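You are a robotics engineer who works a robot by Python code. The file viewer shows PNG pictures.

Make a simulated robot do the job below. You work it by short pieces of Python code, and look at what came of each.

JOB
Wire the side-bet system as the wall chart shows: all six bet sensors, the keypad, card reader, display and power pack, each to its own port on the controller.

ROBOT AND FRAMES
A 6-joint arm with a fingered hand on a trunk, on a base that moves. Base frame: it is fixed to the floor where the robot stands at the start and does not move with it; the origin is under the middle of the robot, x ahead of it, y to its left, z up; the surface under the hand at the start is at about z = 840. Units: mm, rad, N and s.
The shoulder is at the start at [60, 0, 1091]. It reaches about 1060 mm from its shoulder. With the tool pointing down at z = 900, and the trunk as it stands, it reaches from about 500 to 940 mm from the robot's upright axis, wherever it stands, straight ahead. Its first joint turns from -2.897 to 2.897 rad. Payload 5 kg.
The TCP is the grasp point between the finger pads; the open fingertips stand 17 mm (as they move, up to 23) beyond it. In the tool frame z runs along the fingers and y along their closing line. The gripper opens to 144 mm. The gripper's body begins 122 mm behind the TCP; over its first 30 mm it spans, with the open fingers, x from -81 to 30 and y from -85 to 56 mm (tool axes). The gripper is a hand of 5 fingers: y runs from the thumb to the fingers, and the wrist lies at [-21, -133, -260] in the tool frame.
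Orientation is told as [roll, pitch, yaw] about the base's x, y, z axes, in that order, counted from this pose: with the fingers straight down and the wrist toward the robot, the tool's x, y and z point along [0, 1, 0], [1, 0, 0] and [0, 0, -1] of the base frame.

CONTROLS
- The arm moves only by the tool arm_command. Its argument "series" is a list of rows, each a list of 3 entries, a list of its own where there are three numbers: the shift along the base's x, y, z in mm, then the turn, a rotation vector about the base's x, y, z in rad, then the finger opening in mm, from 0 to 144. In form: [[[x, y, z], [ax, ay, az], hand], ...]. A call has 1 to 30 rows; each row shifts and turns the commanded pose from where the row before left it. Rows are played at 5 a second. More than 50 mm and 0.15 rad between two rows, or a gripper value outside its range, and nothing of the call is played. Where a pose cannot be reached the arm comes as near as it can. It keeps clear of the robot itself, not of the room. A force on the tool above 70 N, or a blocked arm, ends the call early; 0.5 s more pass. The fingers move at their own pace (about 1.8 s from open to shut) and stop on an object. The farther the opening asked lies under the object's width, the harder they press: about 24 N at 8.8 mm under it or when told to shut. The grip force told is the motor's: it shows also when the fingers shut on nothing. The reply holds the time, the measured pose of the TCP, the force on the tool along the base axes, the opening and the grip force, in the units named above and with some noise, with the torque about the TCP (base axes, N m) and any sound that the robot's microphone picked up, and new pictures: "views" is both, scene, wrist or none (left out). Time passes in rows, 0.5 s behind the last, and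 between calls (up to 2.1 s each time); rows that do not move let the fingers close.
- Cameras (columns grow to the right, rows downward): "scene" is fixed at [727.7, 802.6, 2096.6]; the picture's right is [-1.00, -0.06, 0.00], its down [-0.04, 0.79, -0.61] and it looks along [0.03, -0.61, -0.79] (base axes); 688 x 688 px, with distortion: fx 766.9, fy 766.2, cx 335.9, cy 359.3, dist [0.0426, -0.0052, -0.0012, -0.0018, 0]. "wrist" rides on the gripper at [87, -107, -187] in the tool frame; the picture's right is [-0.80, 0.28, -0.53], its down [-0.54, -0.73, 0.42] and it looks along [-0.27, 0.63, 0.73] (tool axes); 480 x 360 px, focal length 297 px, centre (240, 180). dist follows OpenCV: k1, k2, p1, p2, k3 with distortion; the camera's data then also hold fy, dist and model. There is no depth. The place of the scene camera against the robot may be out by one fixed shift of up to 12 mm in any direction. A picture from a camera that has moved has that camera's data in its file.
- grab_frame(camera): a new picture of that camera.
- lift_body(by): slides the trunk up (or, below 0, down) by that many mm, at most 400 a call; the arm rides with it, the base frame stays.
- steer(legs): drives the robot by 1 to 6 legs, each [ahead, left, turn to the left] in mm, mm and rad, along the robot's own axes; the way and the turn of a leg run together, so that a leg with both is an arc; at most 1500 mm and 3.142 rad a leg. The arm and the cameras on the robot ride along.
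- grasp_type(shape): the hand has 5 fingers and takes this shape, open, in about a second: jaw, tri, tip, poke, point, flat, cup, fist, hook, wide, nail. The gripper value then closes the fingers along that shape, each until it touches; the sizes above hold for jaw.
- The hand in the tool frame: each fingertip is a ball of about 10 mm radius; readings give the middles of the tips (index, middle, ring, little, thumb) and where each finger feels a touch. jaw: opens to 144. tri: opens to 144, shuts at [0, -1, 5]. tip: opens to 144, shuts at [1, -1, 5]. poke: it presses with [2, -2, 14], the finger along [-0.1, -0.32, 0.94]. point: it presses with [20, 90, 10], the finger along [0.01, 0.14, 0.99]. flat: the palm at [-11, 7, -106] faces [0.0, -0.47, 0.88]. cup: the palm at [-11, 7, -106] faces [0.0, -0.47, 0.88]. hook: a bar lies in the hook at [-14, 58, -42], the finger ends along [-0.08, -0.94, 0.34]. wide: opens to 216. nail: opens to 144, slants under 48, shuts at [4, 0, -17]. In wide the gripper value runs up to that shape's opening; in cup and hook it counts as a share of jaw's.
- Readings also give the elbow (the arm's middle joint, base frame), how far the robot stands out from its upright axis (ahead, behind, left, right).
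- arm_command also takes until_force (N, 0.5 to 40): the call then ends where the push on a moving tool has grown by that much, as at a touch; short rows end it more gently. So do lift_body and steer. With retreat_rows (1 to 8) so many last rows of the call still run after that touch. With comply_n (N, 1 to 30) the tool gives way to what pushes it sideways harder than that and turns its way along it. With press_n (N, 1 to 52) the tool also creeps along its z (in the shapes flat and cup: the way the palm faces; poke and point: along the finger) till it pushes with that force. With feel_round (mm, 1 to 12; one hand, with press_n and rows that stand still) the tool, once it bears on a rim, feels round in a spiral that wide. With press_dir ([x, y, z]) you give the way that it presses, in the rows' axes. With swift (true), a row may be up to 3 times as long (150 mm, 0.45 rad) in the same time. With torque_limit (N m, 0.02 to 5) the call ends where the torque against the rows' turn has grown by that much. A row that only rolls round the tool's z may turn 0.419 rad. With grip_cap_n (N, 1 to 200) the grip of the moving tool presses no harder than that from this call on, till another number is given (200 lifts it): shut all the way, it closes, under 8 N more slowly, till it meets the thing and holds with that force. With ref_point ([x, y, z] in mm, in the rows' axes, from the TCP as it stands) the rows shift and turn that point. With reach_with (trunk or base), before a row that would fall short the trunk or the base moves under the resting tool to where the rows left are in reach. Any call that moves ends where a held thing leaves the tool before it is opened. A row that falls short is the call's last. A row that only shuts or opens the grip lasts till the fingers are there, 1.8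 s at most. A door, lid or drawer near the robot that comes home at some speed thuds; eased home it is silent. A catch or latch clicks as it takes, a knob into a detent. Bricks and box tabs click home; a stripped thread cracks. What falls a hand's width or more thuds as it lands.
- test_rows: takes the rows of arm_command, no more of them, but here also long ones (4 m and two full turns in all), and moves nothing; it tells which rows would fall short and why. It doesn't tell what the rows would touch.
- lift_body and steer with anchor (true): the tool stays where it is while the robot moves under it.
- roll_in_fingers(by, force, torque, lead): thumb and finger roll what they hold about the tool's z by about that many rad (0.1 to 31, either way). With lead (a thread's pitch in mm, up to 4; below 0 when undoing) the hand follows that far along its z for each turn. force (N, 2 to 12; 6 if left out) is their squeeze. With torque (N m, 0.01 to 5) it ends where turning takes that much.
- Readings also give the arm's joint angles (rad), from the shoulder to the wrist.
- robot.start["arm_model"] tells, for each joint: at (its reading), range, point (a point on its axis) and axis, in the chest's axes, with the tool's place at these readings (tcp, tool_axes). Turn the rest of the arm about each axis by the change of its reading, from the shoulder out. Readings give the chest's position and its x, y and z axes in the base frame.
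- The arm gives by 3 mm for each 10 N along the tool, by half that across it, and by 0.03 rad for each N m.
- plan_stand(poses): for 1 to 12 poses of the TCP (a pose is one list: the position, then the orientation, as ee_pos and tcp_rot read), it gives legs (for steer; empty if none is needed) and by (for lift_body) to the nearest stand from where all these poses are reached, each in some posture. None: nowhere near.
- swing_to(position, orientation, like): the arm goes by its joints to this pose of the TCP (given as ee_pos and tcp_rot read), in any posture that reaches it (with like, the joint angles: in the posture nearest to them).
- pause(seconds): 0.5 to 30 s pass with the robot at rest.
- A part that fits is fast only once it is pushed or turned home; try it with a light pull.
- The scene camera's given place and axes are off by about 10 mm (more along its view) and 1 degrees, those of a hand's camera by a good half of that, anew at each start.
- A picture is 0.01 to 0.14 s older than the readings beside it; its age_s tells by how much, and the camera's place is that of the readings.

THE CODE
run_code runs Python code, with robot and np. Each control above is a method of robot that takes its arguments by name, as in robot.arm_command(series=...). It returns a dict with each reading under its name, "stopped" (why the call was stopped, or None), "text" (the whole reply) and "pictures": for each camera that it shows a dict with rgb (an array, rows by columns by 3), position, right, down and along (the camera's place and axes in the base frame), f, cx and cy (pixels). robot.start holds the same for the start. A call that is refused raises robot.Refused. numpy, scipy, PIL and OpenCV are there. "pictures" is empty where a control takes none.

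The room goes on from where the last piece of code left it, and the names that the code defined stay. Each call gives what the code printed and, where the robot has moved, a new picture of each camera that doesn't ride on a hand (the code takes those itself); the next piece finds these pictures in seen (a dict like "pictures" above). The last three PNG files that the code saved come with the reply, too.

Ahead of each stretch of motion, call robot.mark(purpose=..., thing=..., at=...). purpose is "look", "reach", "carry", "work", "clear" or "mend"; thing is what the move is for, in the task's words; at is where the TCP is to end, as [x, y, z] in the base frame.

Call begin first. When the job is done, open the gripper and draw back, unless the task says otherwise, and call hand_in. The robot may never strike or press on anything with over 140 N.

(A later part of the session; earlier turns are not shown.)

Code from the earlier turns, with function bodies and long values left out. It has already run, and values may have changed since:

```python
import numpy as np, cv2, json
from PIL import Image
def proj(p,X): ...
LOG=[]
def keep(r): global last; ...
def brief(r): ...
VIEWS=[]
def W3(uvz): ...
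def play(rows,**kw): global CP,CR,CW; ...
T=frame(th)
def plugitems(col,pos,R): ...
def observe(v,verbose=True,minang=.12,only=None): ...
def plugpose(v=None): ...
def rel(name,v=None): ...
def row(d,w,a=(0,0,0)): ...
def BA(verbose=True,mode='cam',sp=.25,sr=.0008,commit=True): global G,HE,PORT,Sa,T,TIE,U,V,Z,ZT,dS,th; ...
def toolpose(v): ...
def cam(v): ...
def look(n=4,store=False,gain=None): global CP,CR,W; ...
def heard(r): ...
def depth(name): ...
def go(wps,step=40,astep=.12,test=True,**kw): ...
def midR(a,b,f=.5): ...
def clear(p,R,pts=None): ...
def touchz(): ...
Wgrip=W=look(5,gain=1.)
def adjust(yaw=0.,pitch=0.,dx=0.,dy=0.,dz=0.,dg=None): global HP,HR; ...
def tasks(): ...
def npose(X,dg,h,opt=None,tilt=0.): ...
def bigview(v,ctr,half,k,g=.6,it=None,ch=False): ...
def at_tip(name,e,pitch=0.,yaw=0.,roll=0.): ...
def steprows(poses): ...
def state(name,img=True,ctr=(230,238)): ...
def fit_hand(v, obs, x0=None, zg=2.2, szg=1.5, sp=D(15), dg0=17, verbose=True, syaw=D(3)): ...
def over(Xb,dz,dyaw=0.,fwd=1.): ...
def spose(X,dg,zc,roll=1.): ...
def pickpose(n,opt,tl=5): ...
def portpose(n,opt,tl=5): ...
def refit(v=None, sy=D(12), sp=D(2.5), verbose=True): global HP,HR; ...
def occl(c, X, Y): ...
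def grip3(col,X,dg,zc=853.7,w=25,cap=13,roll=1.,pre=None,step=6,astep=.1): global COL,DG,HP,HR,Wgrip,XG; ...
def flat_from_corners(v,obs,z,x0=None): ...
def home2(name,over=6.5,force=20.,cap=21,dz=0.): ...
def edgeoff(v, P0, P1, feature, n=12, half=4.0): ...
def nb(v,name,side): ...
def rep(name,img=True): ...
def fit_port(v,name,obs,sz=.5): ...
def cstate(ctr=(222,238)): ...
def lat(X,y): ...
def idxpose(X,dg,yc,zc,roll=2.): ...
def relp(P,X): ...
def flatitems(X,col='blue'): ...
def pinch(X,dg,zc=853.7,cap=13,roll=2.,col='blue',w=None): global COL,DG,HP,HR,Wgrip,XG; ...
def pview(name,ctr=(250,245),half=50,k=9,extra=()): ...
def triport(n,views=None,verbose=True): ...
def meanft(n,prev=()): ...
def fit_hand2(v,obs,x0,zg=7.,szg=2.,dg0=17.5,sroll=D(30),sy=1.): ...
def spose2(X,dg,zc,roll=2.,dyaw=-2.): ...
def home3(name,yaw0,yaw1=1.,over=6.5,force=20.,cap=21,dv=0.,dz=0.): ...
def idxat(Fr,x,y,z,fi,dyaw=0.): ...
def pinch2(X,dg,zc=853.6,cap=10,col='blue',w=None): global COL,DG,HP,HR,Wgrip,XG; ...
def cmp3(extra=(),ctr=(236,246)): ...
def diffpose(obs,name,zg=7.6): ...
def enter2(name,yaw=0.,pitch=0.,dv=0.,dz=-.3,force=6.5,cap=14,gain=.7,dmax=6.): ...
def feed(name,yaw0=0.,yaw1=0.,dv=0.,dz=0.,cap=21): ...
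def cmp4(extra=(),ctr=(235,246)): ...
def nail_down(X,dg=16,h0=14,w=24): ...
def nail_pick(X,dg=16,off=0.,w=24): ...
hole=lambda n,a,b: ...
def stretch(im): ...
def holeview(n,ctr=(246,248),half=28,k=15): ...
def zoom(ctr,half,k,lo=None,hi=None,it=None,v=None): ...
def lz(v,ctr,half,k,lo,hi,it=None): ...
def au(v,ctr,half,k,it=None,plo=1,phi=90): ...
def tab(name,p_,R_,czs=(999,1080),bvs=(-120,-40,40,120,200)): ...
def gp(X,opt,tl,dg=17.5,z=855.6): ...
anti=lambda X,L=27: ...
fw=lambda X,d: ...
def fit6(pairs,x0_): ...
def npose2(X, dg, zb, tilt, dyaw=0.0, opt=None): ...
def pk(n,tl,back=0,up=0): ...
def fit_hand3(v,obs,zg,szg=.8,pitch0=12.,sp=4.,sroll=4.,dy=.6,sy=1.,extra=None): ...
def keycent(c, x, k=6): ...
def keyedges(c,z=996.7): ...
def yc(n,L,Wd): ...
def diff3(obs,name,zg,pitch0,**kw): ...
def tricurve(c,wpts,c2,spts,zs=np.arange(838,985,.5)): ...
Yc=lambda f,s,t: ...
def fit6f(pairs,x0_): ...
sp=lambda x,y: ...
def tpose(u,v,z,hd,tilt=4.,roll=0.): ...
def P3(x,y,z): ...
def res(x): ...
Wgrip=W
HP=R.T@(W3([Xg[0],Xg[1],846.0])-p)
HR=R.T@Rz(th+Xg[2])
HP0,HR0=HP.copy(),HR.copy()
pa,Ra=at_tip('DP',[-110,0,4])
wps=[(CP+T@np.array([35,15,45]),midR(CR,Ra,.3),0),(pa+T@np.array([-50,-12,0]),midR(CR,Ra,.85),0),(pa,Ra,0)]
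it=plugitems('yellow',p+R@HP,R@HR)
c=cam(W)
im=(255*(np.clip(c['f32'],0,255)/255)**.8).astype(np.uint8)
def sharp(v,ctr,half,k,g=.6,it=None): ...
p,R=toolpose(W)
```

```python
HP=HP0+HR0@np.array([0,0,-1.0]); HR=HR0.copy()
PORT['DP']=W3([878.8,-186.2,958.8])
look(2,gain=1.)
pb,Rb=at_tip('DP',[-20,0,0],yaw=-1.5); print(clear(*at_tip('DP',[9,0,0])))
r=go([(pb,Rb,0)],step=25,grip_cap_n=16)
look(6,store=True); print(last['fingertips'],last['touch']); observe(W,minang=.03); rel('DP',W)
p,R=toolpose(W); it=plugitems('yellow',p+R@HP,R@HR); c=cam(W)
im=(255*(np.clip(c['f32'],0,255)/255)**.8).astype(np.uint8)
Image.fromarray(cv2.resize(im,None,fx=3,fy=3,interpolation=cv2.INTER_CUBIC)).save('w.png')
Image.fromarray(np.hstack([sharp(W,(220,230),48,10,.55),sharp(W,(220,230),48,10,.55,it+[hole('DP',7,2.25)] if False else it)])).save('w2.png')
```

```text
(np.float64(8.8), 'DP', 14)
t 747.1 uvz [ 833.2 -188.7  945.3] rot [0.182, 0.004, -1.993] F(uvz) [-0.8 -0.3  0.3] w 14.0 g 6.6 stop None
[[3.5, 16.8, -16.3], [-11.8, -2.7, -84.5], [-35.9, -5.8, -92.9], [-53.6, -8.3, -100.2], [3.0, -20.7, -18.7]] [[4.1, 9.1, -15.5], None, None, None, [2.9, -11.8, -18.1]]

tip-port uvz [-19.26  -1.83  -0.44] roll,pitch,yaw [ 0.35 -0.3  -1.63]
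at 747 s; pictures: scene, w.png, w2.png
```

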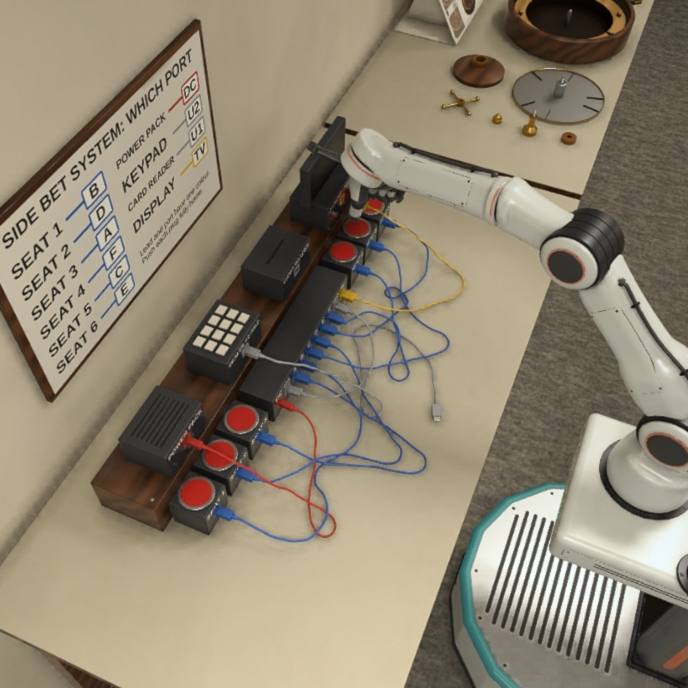

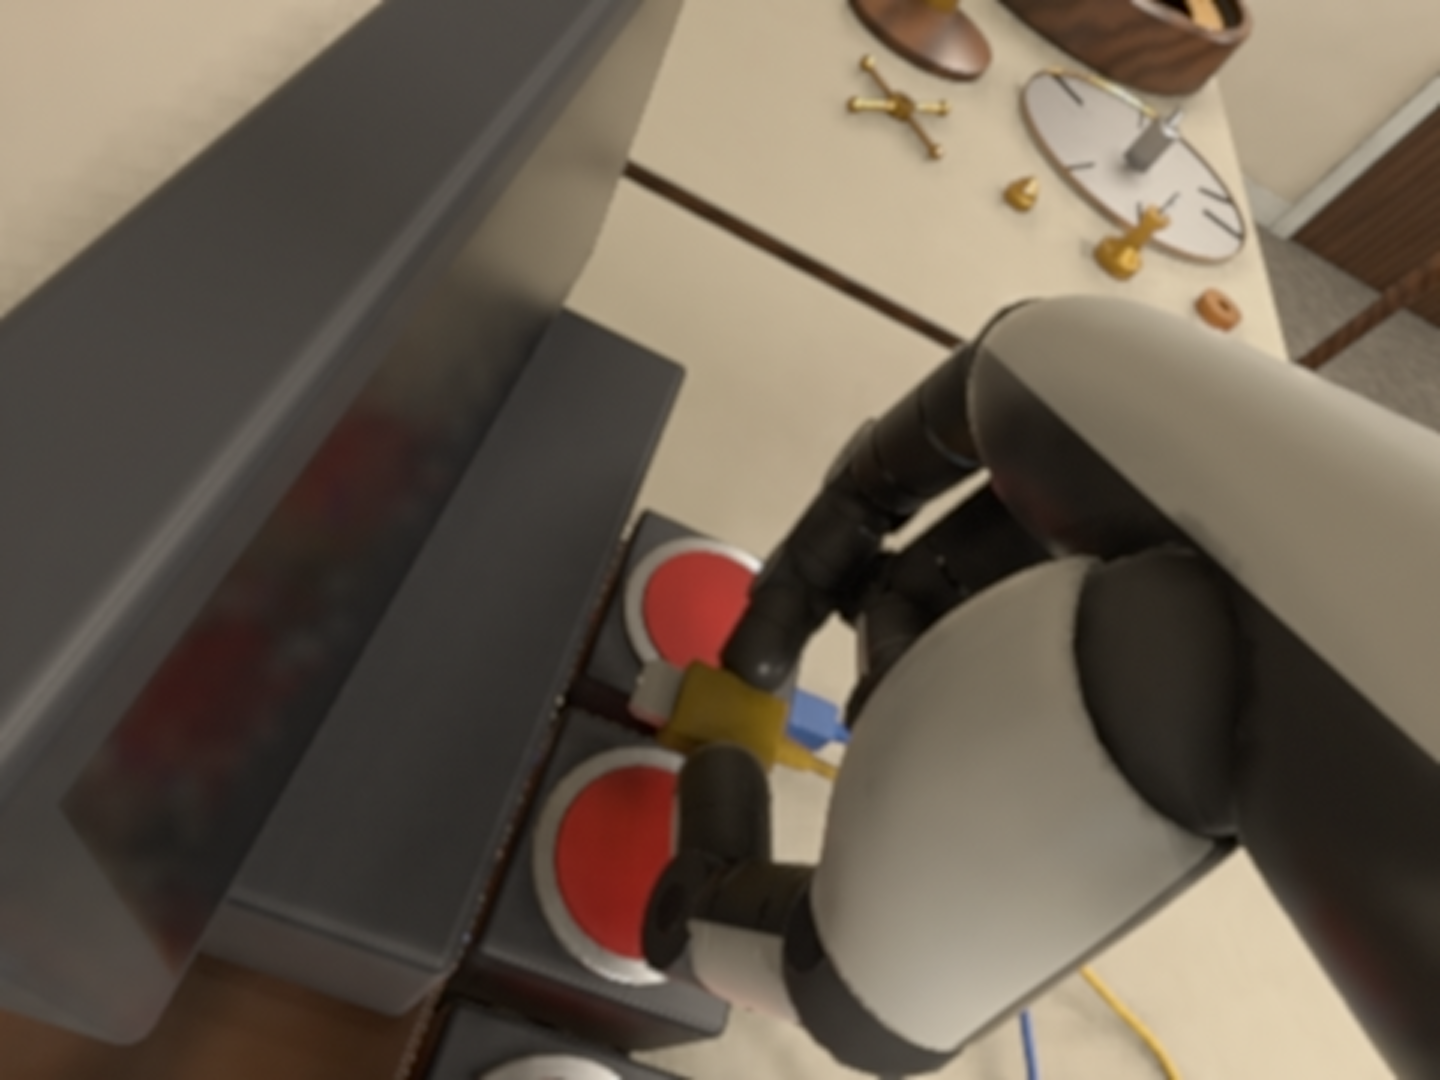

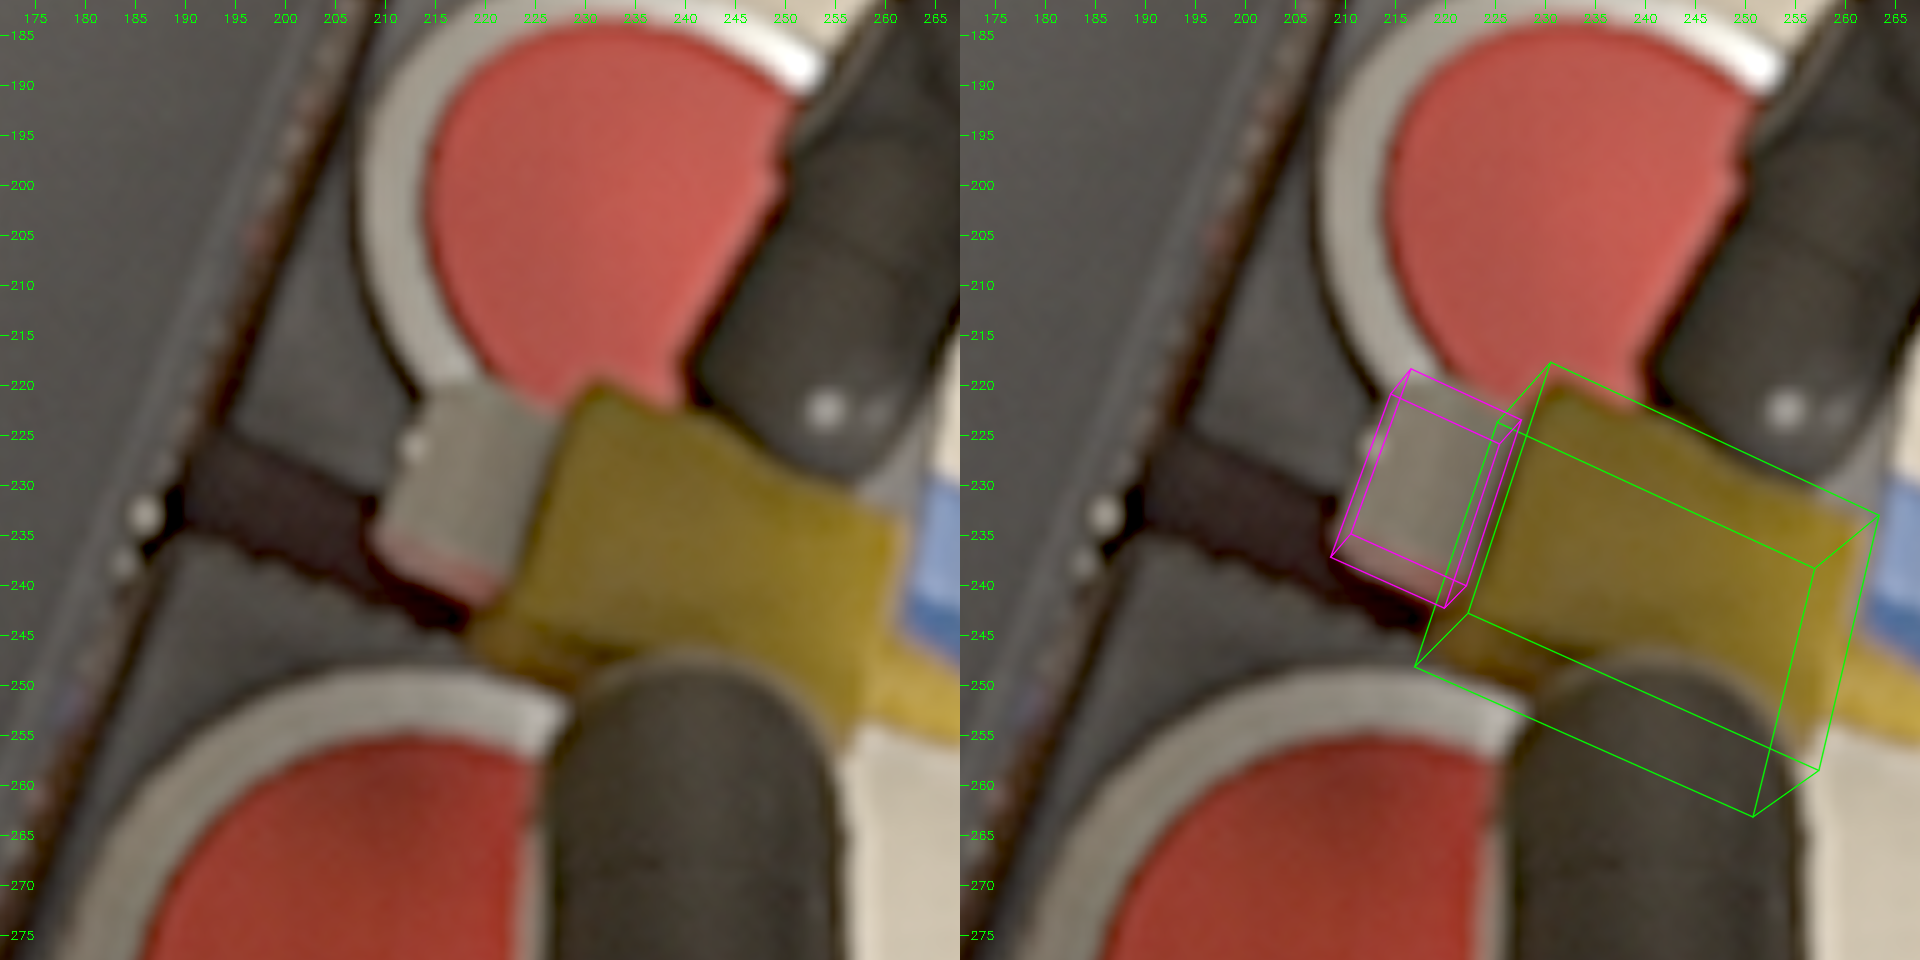

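```python
look(2,gain=1.)
ps=[at_tip('DP',[-13,-.8,.4],yaw=-1.5),at_tip('DP',[-7,-.3,.7],yaw=-1.5),at_tip('DP',[-4.5,-.3,.7],yaw=-1.5)]
r=play(steprows(ps),grip_cap_n=26,until_force=6.); brief(r)
look(5); rel('DP',W); print(last['fingertips'][0::4],last['touch'])
p,R=toolpose(W); it=plugitems('yellow',p+R@HP,R@HR)
Image.fromarray(np.hstack([sharp(W,(230,230),40,12,.55),sharp(W,(230,230),40,12,.55,it+[hole('DP',7,2.25)])])).save('w2.png')
```

```text
t 748.6 uvz [ 849.6 -186.5  947.8] rot [0.175, -0.005, -1.984] F(uvz) [-1.1  0.2 -0.9] w 14.0 g 10.5 stop None
tip-port uvz [-2.85  0.22  0.47] roll,pitch,yaw [-0.19  0.07 -1.15]
[[4.7, 16.2, -14.5], [3.0, -20.7, -18.7]] [[3.5, 9.5, -15.9], None, None, None, [2.5, -12.6, -17.8]]
at 749 s; pictures: scene, w2.png
```

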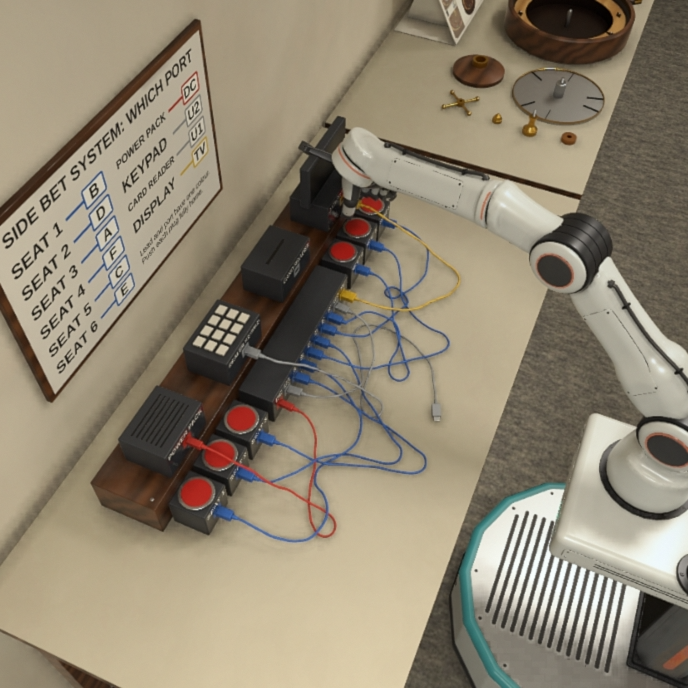

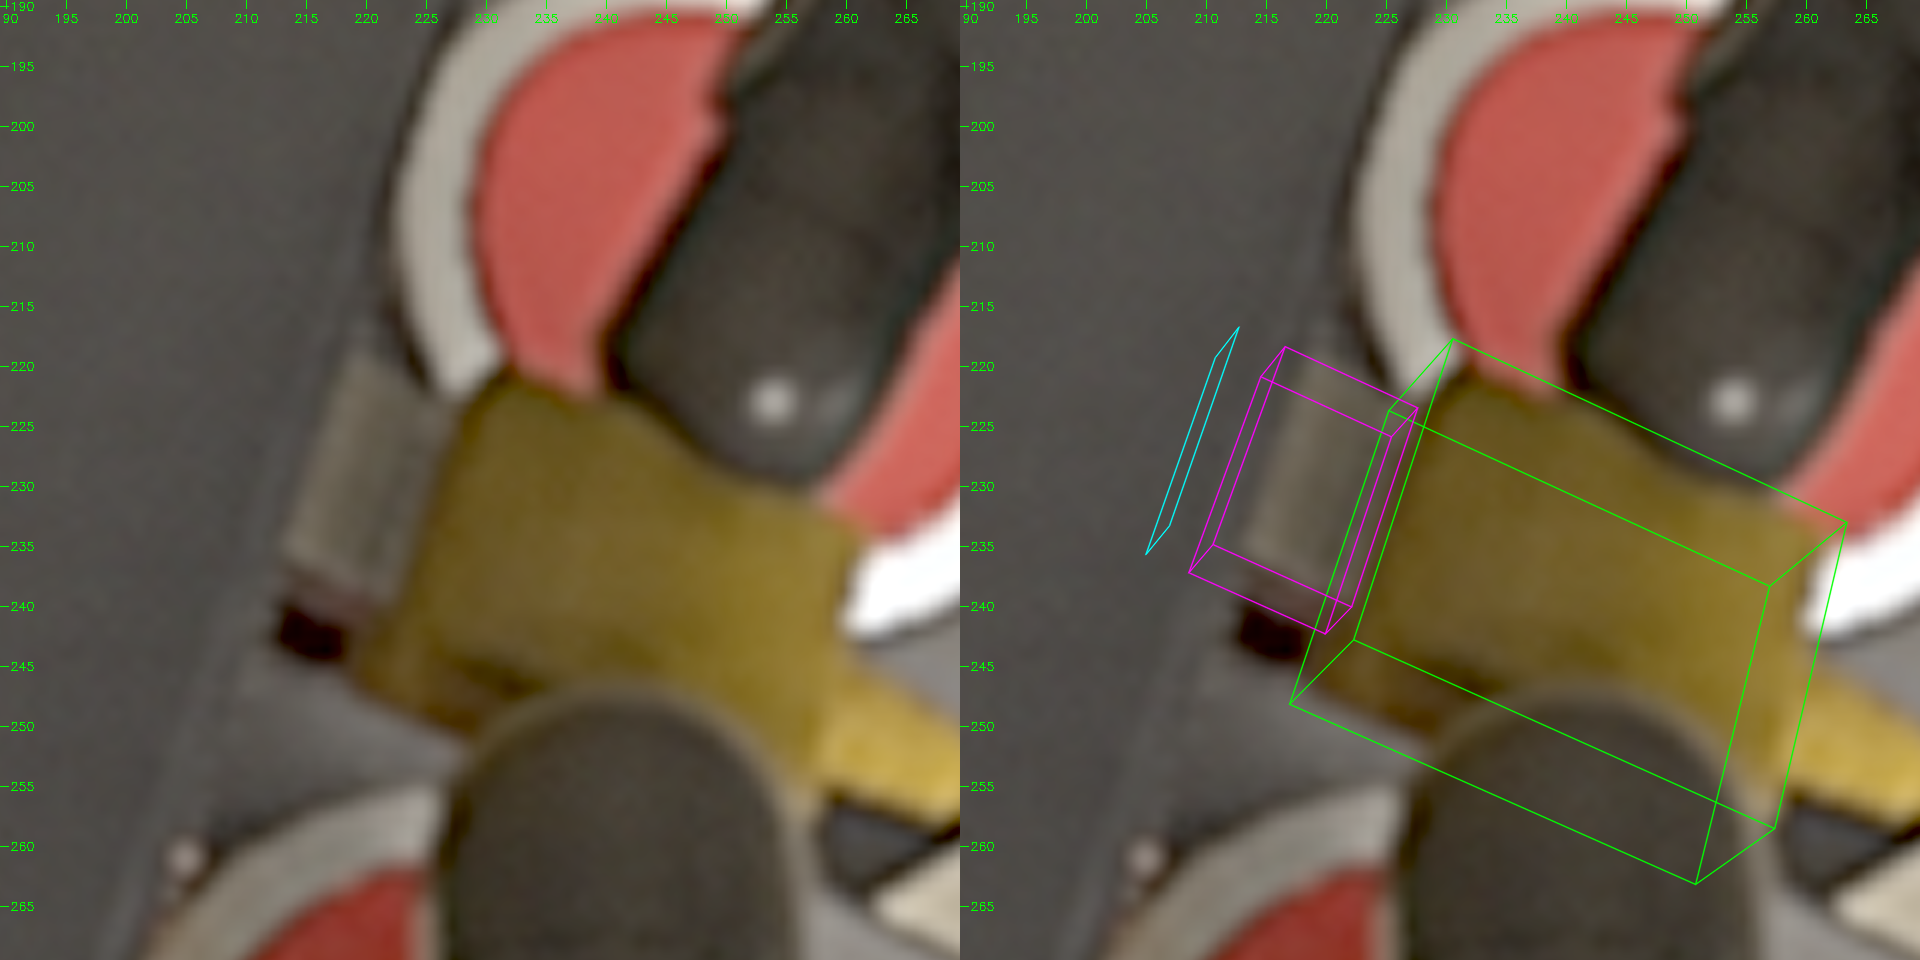

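```python
robot.mark(purpose='work',thing='push the yellow plug home in the DISPLAY port',at=at_tip('DP',[9,0,0])[0].tolist())
r=play([row([1.5,-.2,.2],0)]+[row([1.5,0,0],0)]*5,until_force=6.,grip_cap_n=40); brief(r)
look(5); rel('DP',W); print(last['fingertips'][0::4],last['touch'],heard(r))
p,R=toolpose(W); it=plugitems('yellow',p+R@HP,R@HR)
Image.fromarray(np.hstack([sharp(W,(230,230),40,12,.55),sharp(W,(230,230),40,12,.55,it+[hole('DP',7,2.25)])])).save('w2.png')
```

```text
t 750.7 uvz [ 854.3 -186.7  947.3] rot [0.177, -0.005, -1.984] F(uvz) [-2.8 -0.1 -0.1] w 14.0 g 23.6 stop stopped in row 6: the force on the tool changed by as much as was asked; the commanded pose now lies on the row's line, as far along as the tool got
tip-port uvz [2.32 0.61 1.28] roll,pitch,yaw [-0.22 -0.   -1.07]
[[5.9, 16.0, -16.1], [3.0, -20.2, -18.1]] [[3.7, 9.6, -14.4], None, None, None, [3.2, -12.5, -14.6]] []
at 751 s; pictures: scene, w2.png
```

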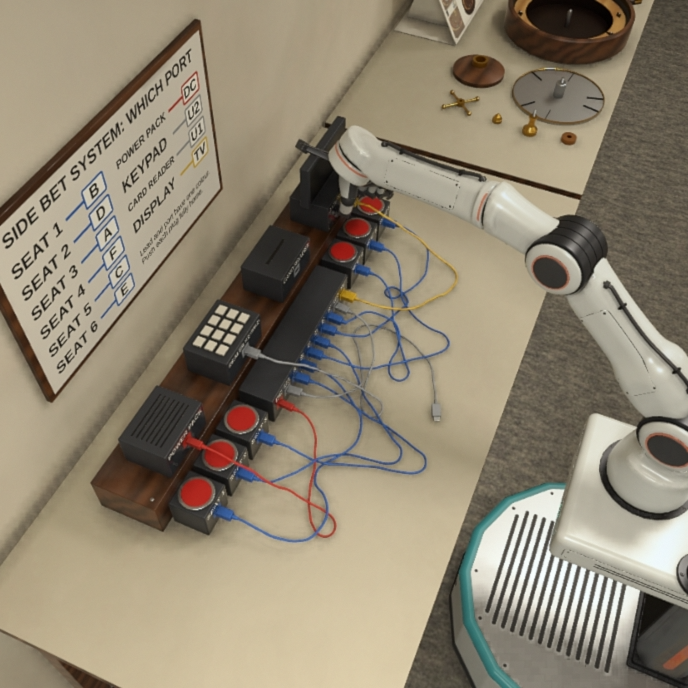

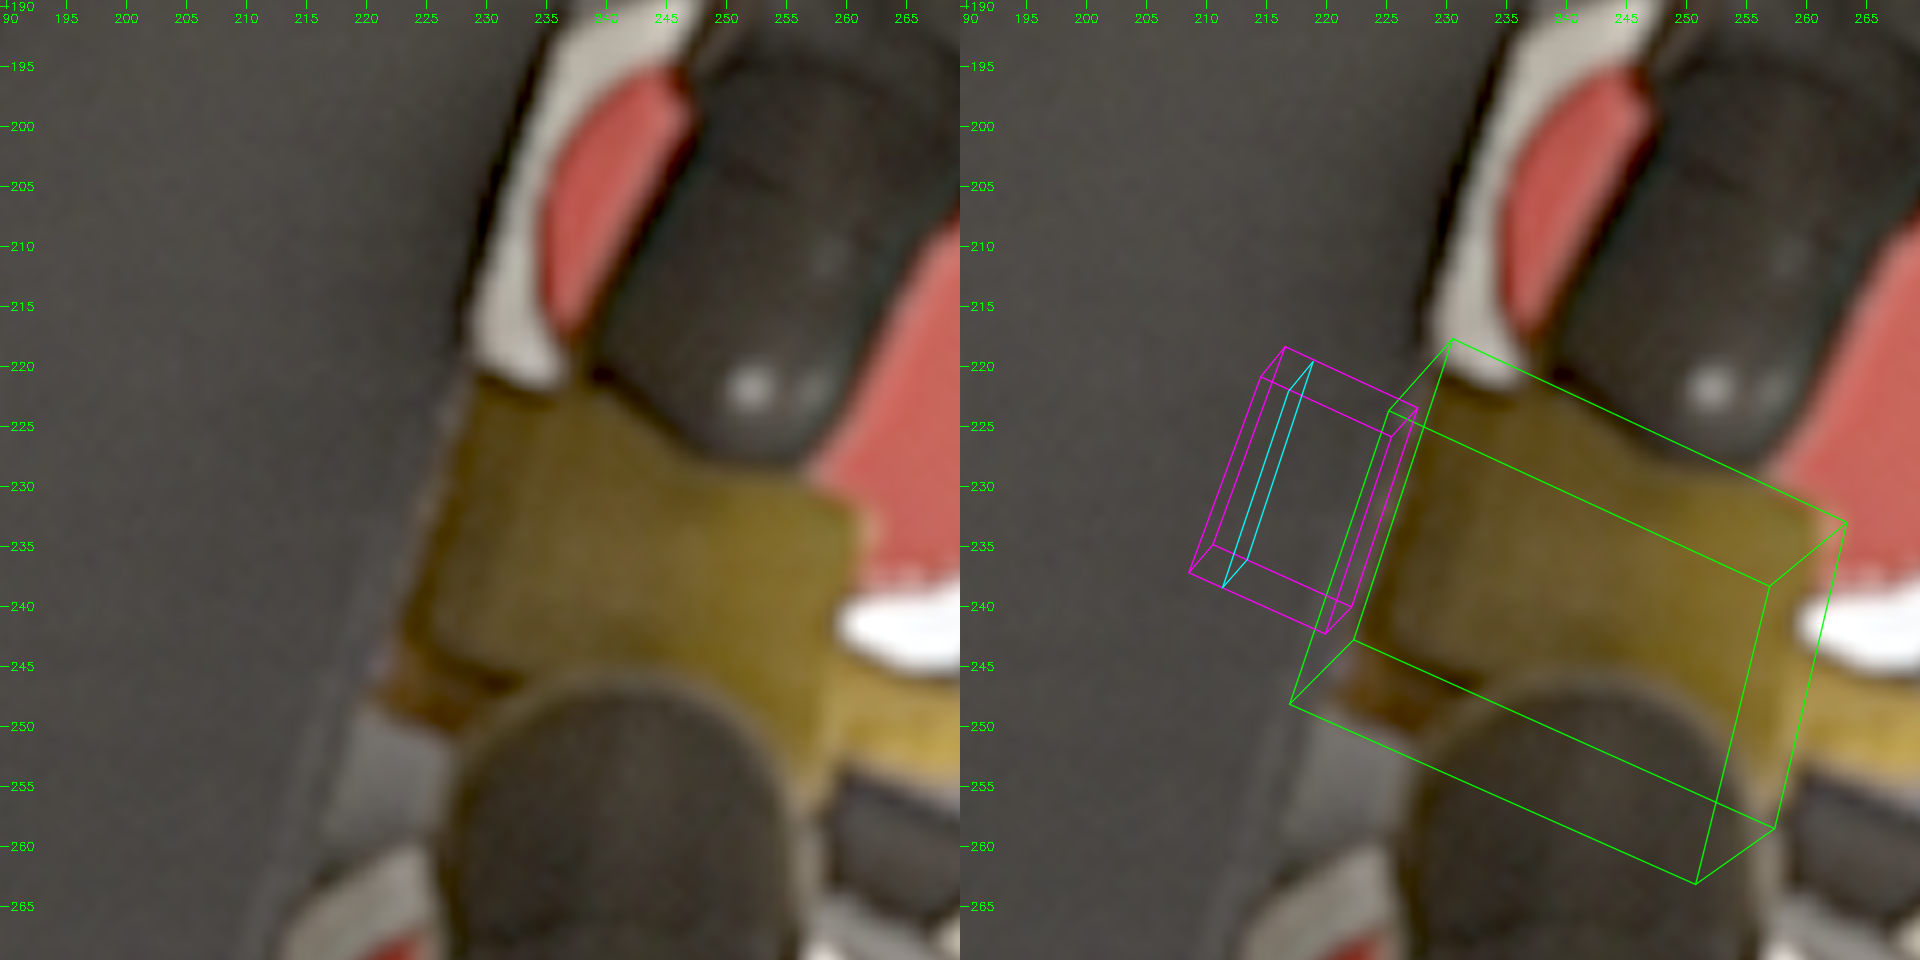

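```python
look(10); Wm=W
def stretch(v,ctr,half,k,lo,hi,chan=None,it=None):
    v2=dict(v); f=v['f32']; b=cv2.GaussianBlur(f,(0,0),1.3); f=f+.9*(f-b)
    if chan=='y': g=(f[...,0]+f[...,1])/2-f[...,2]; f=np.repeat(g[...,None],3,2)
    v2['f32']=((f-lo)/(hi-lo)*255).astype(np.float32); return bigview(v2,ctr,half,k,1.,it)
Wb=VIEWS[-1]
Image.fromarray(np.vstack([np.hstack([stretch(Wb,(238,237),30,14,5,110),stretch(Wm,(238,237),30,14,5,110)]),np.hstack([stretch(Wb,(238,237),30,14,-5,90,'y'),stretch(Wm,(238,237),30,14,-5,90,'y')])])).save('w2.png')
```

```text
at 751 s; pictures: w2.png
```

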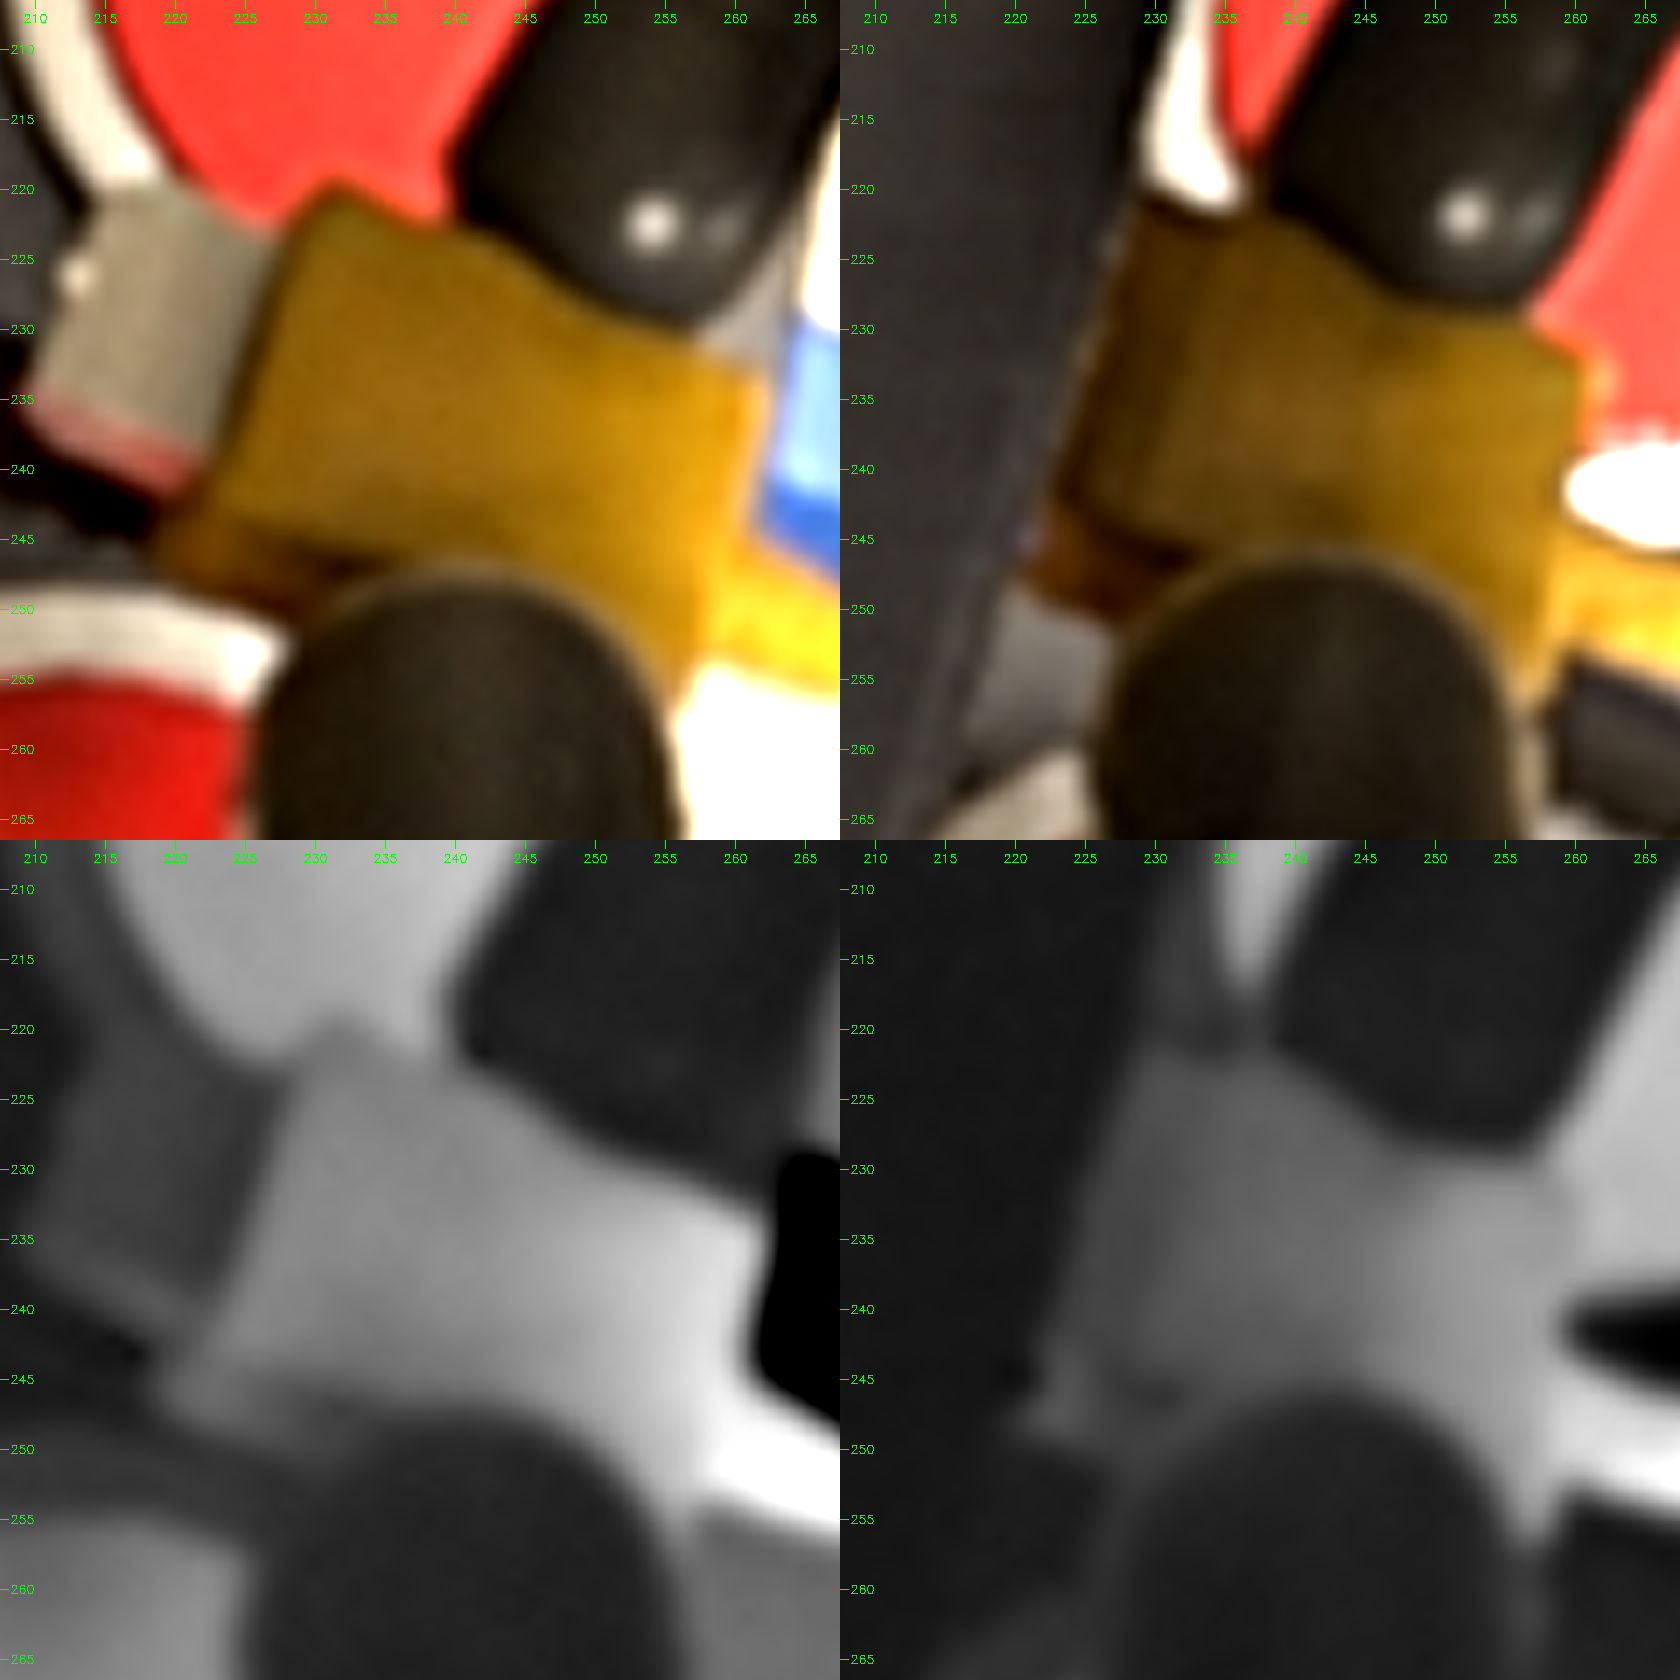

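```python
adjust(yaw=3.,dy=-.4); rel('DP',W); look(2,gain=1.)
ps=[at_tip('DP',[.3,1.,1.2],yaw=1.),at_tip('DP',[-.2,-.3,1.0],yaw=-1.)]
r=play(steprows(ps)+[row([0,0,0],0)],grip_cap_n=40); look(3); rel('DP',W)
r=play([row([1.5,0,0],0)]*5,until_force=6.5); brief(r)
look(8); rel('DP',W); print(last['fingertips'][0::4],last['touch'],heard(r))
Image.fromarray(np.hstack([stretch(Wm,(238,237),30,14,5,110),stretch(W,(238,237),30,14,5,110)])).save('w2.png')
```

```text
tip-port uvz [2.3  1.49 1.28] roll,pitch,yaw [-0.22  0.    1.93]
tip-port uvz [1.25 0.32 0.28] roll,pitch,yaw [ 0.08  0.19 -1.14]
t 752.9 uvz [ 855.4 -185.5  947.8] rot [0.175, -0.002, -2.037] F(uvz) [-2.2  0.9  0.3] w 14.0 g 24.1 stop stopped in row 4: the force on the tool changed by as much as was asked; the commanded pose now lies on the row's line, as far along as the tool got
tip-port uvz [2.95 0.17 0.49] roll,pitch,yaw [ 0.06  0.14 -1.13]
[[5.3, 16.0, -15.6], [2.2, -19.6, -18.4]] [[3.4, 9.3, -13.3], None, None, None, [1.9, -12.1, -16.2]] []
at 753 s; pictures: scene, w2.png
```

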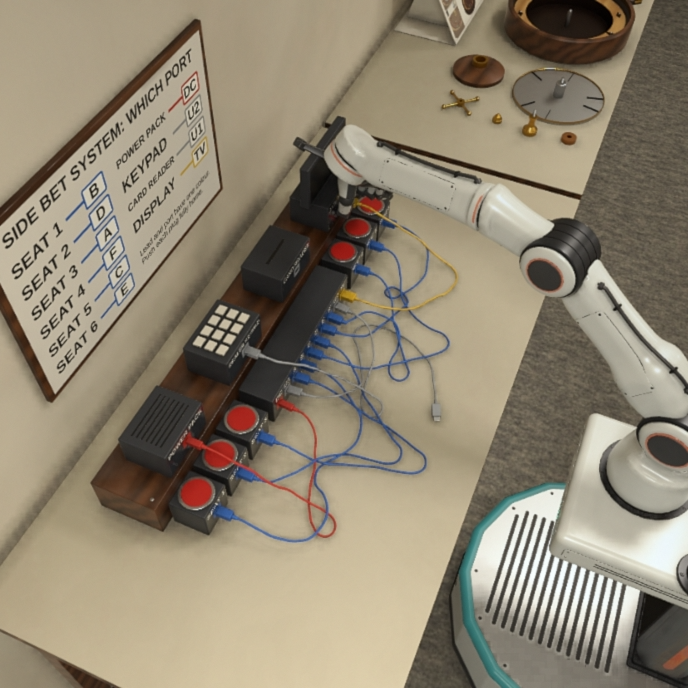

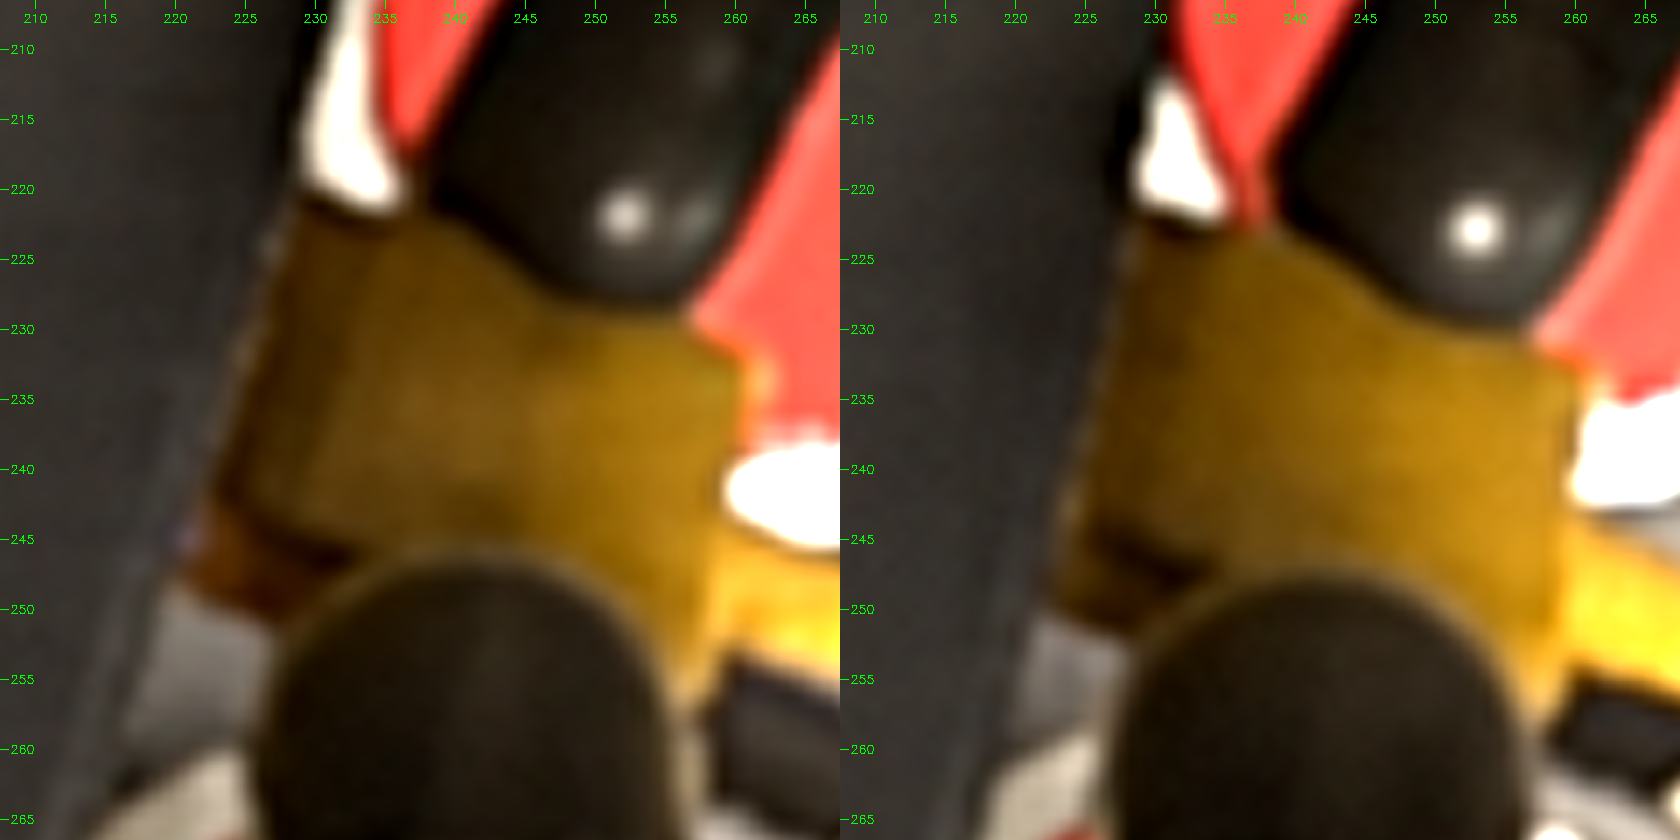

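```python
look(2,gain=1.)
ps=[at_tip('DP',[.3,.2,1.2],yaw=-1.),at_tip('DP',[-.3,0,2.6],yaw=-1.)]
r=play(steprows(ps)+[row([0,0,0],0)]); look(3); rel('DP',W)
e=depth('DP'); cv=np.clip(.1-e[1],-1,1); cz=np.clip(2.5-e[2],-1,1)
r=play([row([1.2,cv,cz],0)]+[row([1.5,0,0],0)]*5,until_force=6.5); brief(r)
Wm2=W; look(8); rel('DP',W); print(last['fingertips'][0::4],last['touch'],heard(r))
Image.fromarray(np.hstack([stretch(Wm2,(238,237),30,14,5,110),stretch(W,(238,237),30,14,5,110)])).save('w2.png')
```

```text
tip-port uvz [-0.98 -0.87  2.28] roll,pitch,yaw [ 0.12  0.23 -1.21]
t 755.3 uvz [ 853.3 -187.5  950.3] rot [0.175, -0.001, -2.039] F(uvz) [-2.9  0.4  0. ] w 14.5 g 20.5 stop stopped in row 4: the force on the tool changed by as much as was asked; the commanded pose now lies on the row's line, as far along as the tool got
tip-port uvz [ 1.33 -0.8   3.42] roll,pitch,yaw [ 0.08  0.1  -1.28]
[[3.8, 15.6, -16.2], [4.1, -20.9, -18.0]] [[2.9, 9.4, -14.5], None, None, None, [2.8, -11.8, -16.1]] []
at 755 s; pictures: scene, w2.png
```

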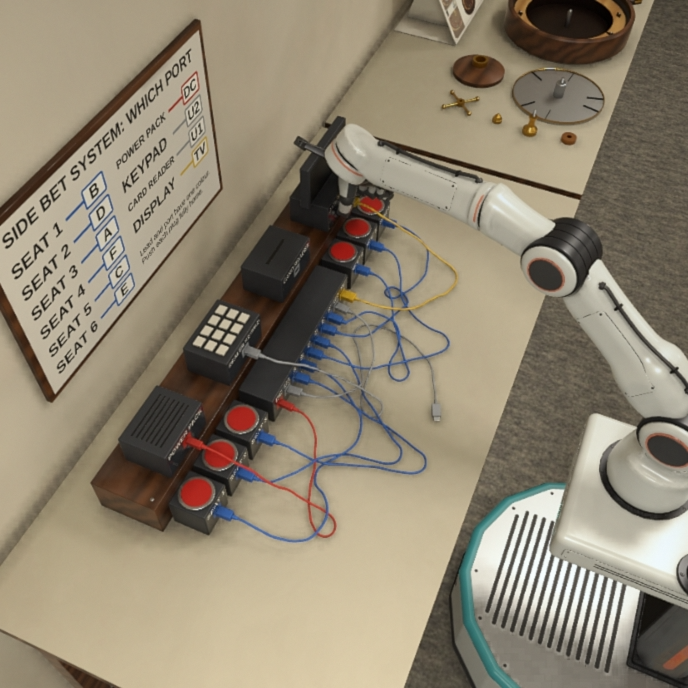

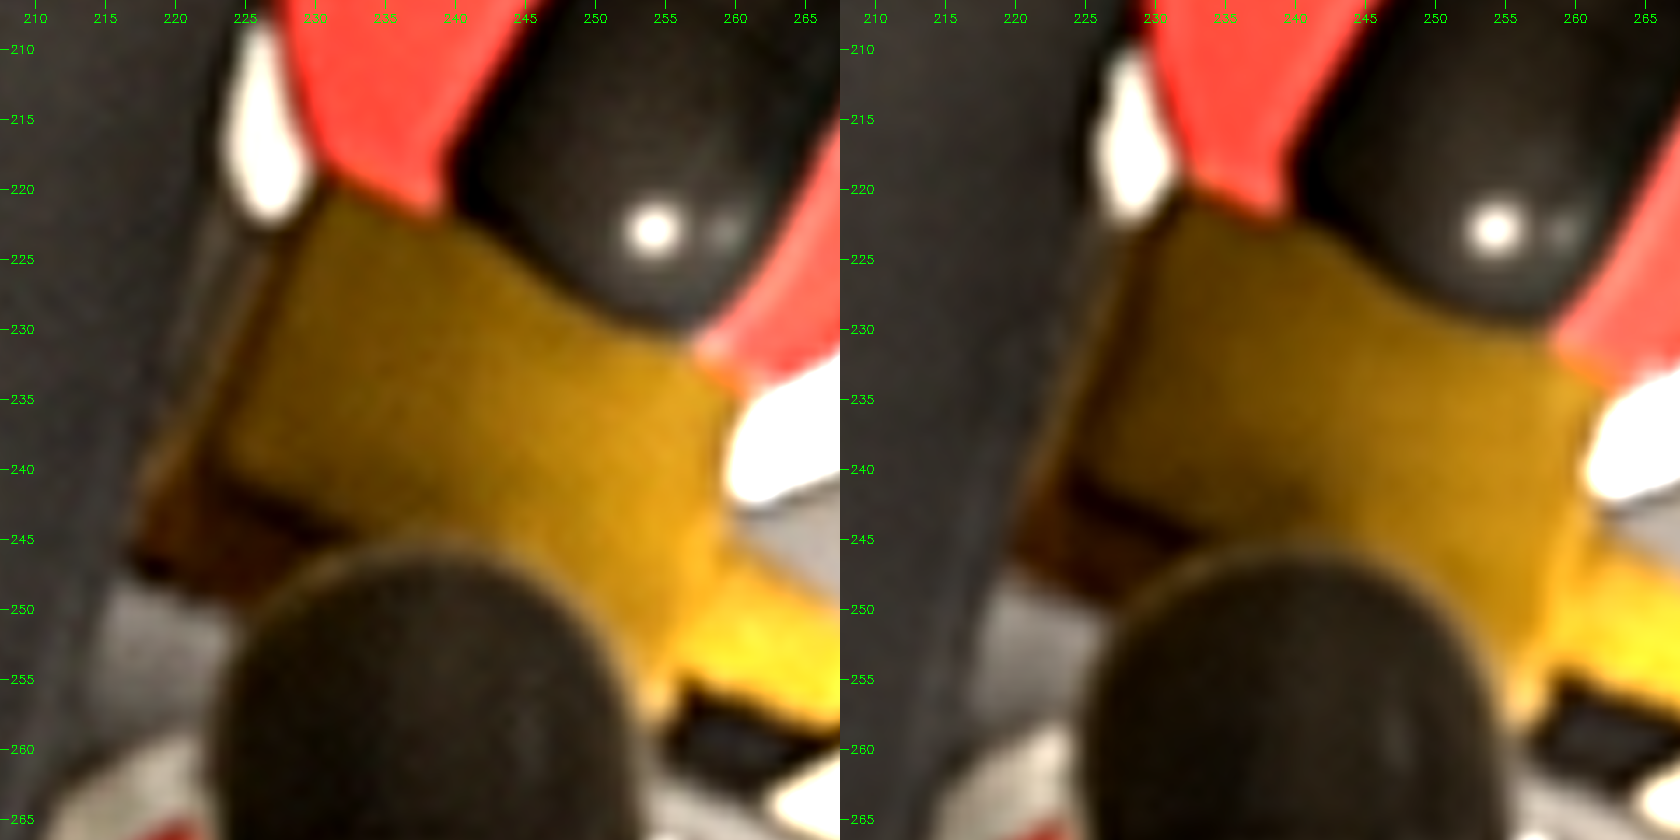

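```python
HP=HP0+HR0@np.array([0,0,-1.0]); HR=HR0.copy()
look(2,gain=1.); e=rel('DP',W)
robot.mark(purpose='mend',thing='display lead plug (yellow), re-aimed at the DISPLAY port',at=at_tip('DP',[-8,.5,0])[0].tolist())
ps=[at_tip('DP',[-3,e[1],e[2]-.5],yaw=-3.5),at_tip('DP',[-8,.5,0],yaw=-1.,roll=-2)]
r=play(steprows(ps)); brief(r)
look(12); rel('DP',W); print(last['fingertips'][0::4],last['touch']); Wf=W
p,R=toolpose(W); it=plugitems('yellow',p+R@HP,R@HR)
Image.fromarray(np.vstack([np.hstack([stretch(Wb,(236,237),32,14,5,110),stretch(W,(236,237),32,14,5,110)]),np.hstack([stretch(Wb,(236,237),32,14,5,110,it=plugitems('yellow',*plugpose(Wb))),stretch(W,(236,237),32,14,5,110,it=it)])])).save('w2.png')
```

```text
tip-port uvz [ 1.3  -1.68  3.42] roll,pitch,yaw [ 0.08  0.1  -4.28]
t 756.1 uvz [ 845.8 -186.6  945.3] rot [0.182, -0.031, -1.98] F(uvz) [-0.6  0.6  0.2] w 14.0 g 12.4 stop None
tip-port uvz [-7.31  0.52 -1.19] roll,pitch,yaw [-1.78 -0.21 -0.88]
[[3.8, 15.6, -16.2], [4.1, -20.9, -18.0]] [[3.1, 9.2, -14.6], None, None, None, [4.4, -12.4, -16.2]]
at 756 s; pictures: scene, w2.png
```

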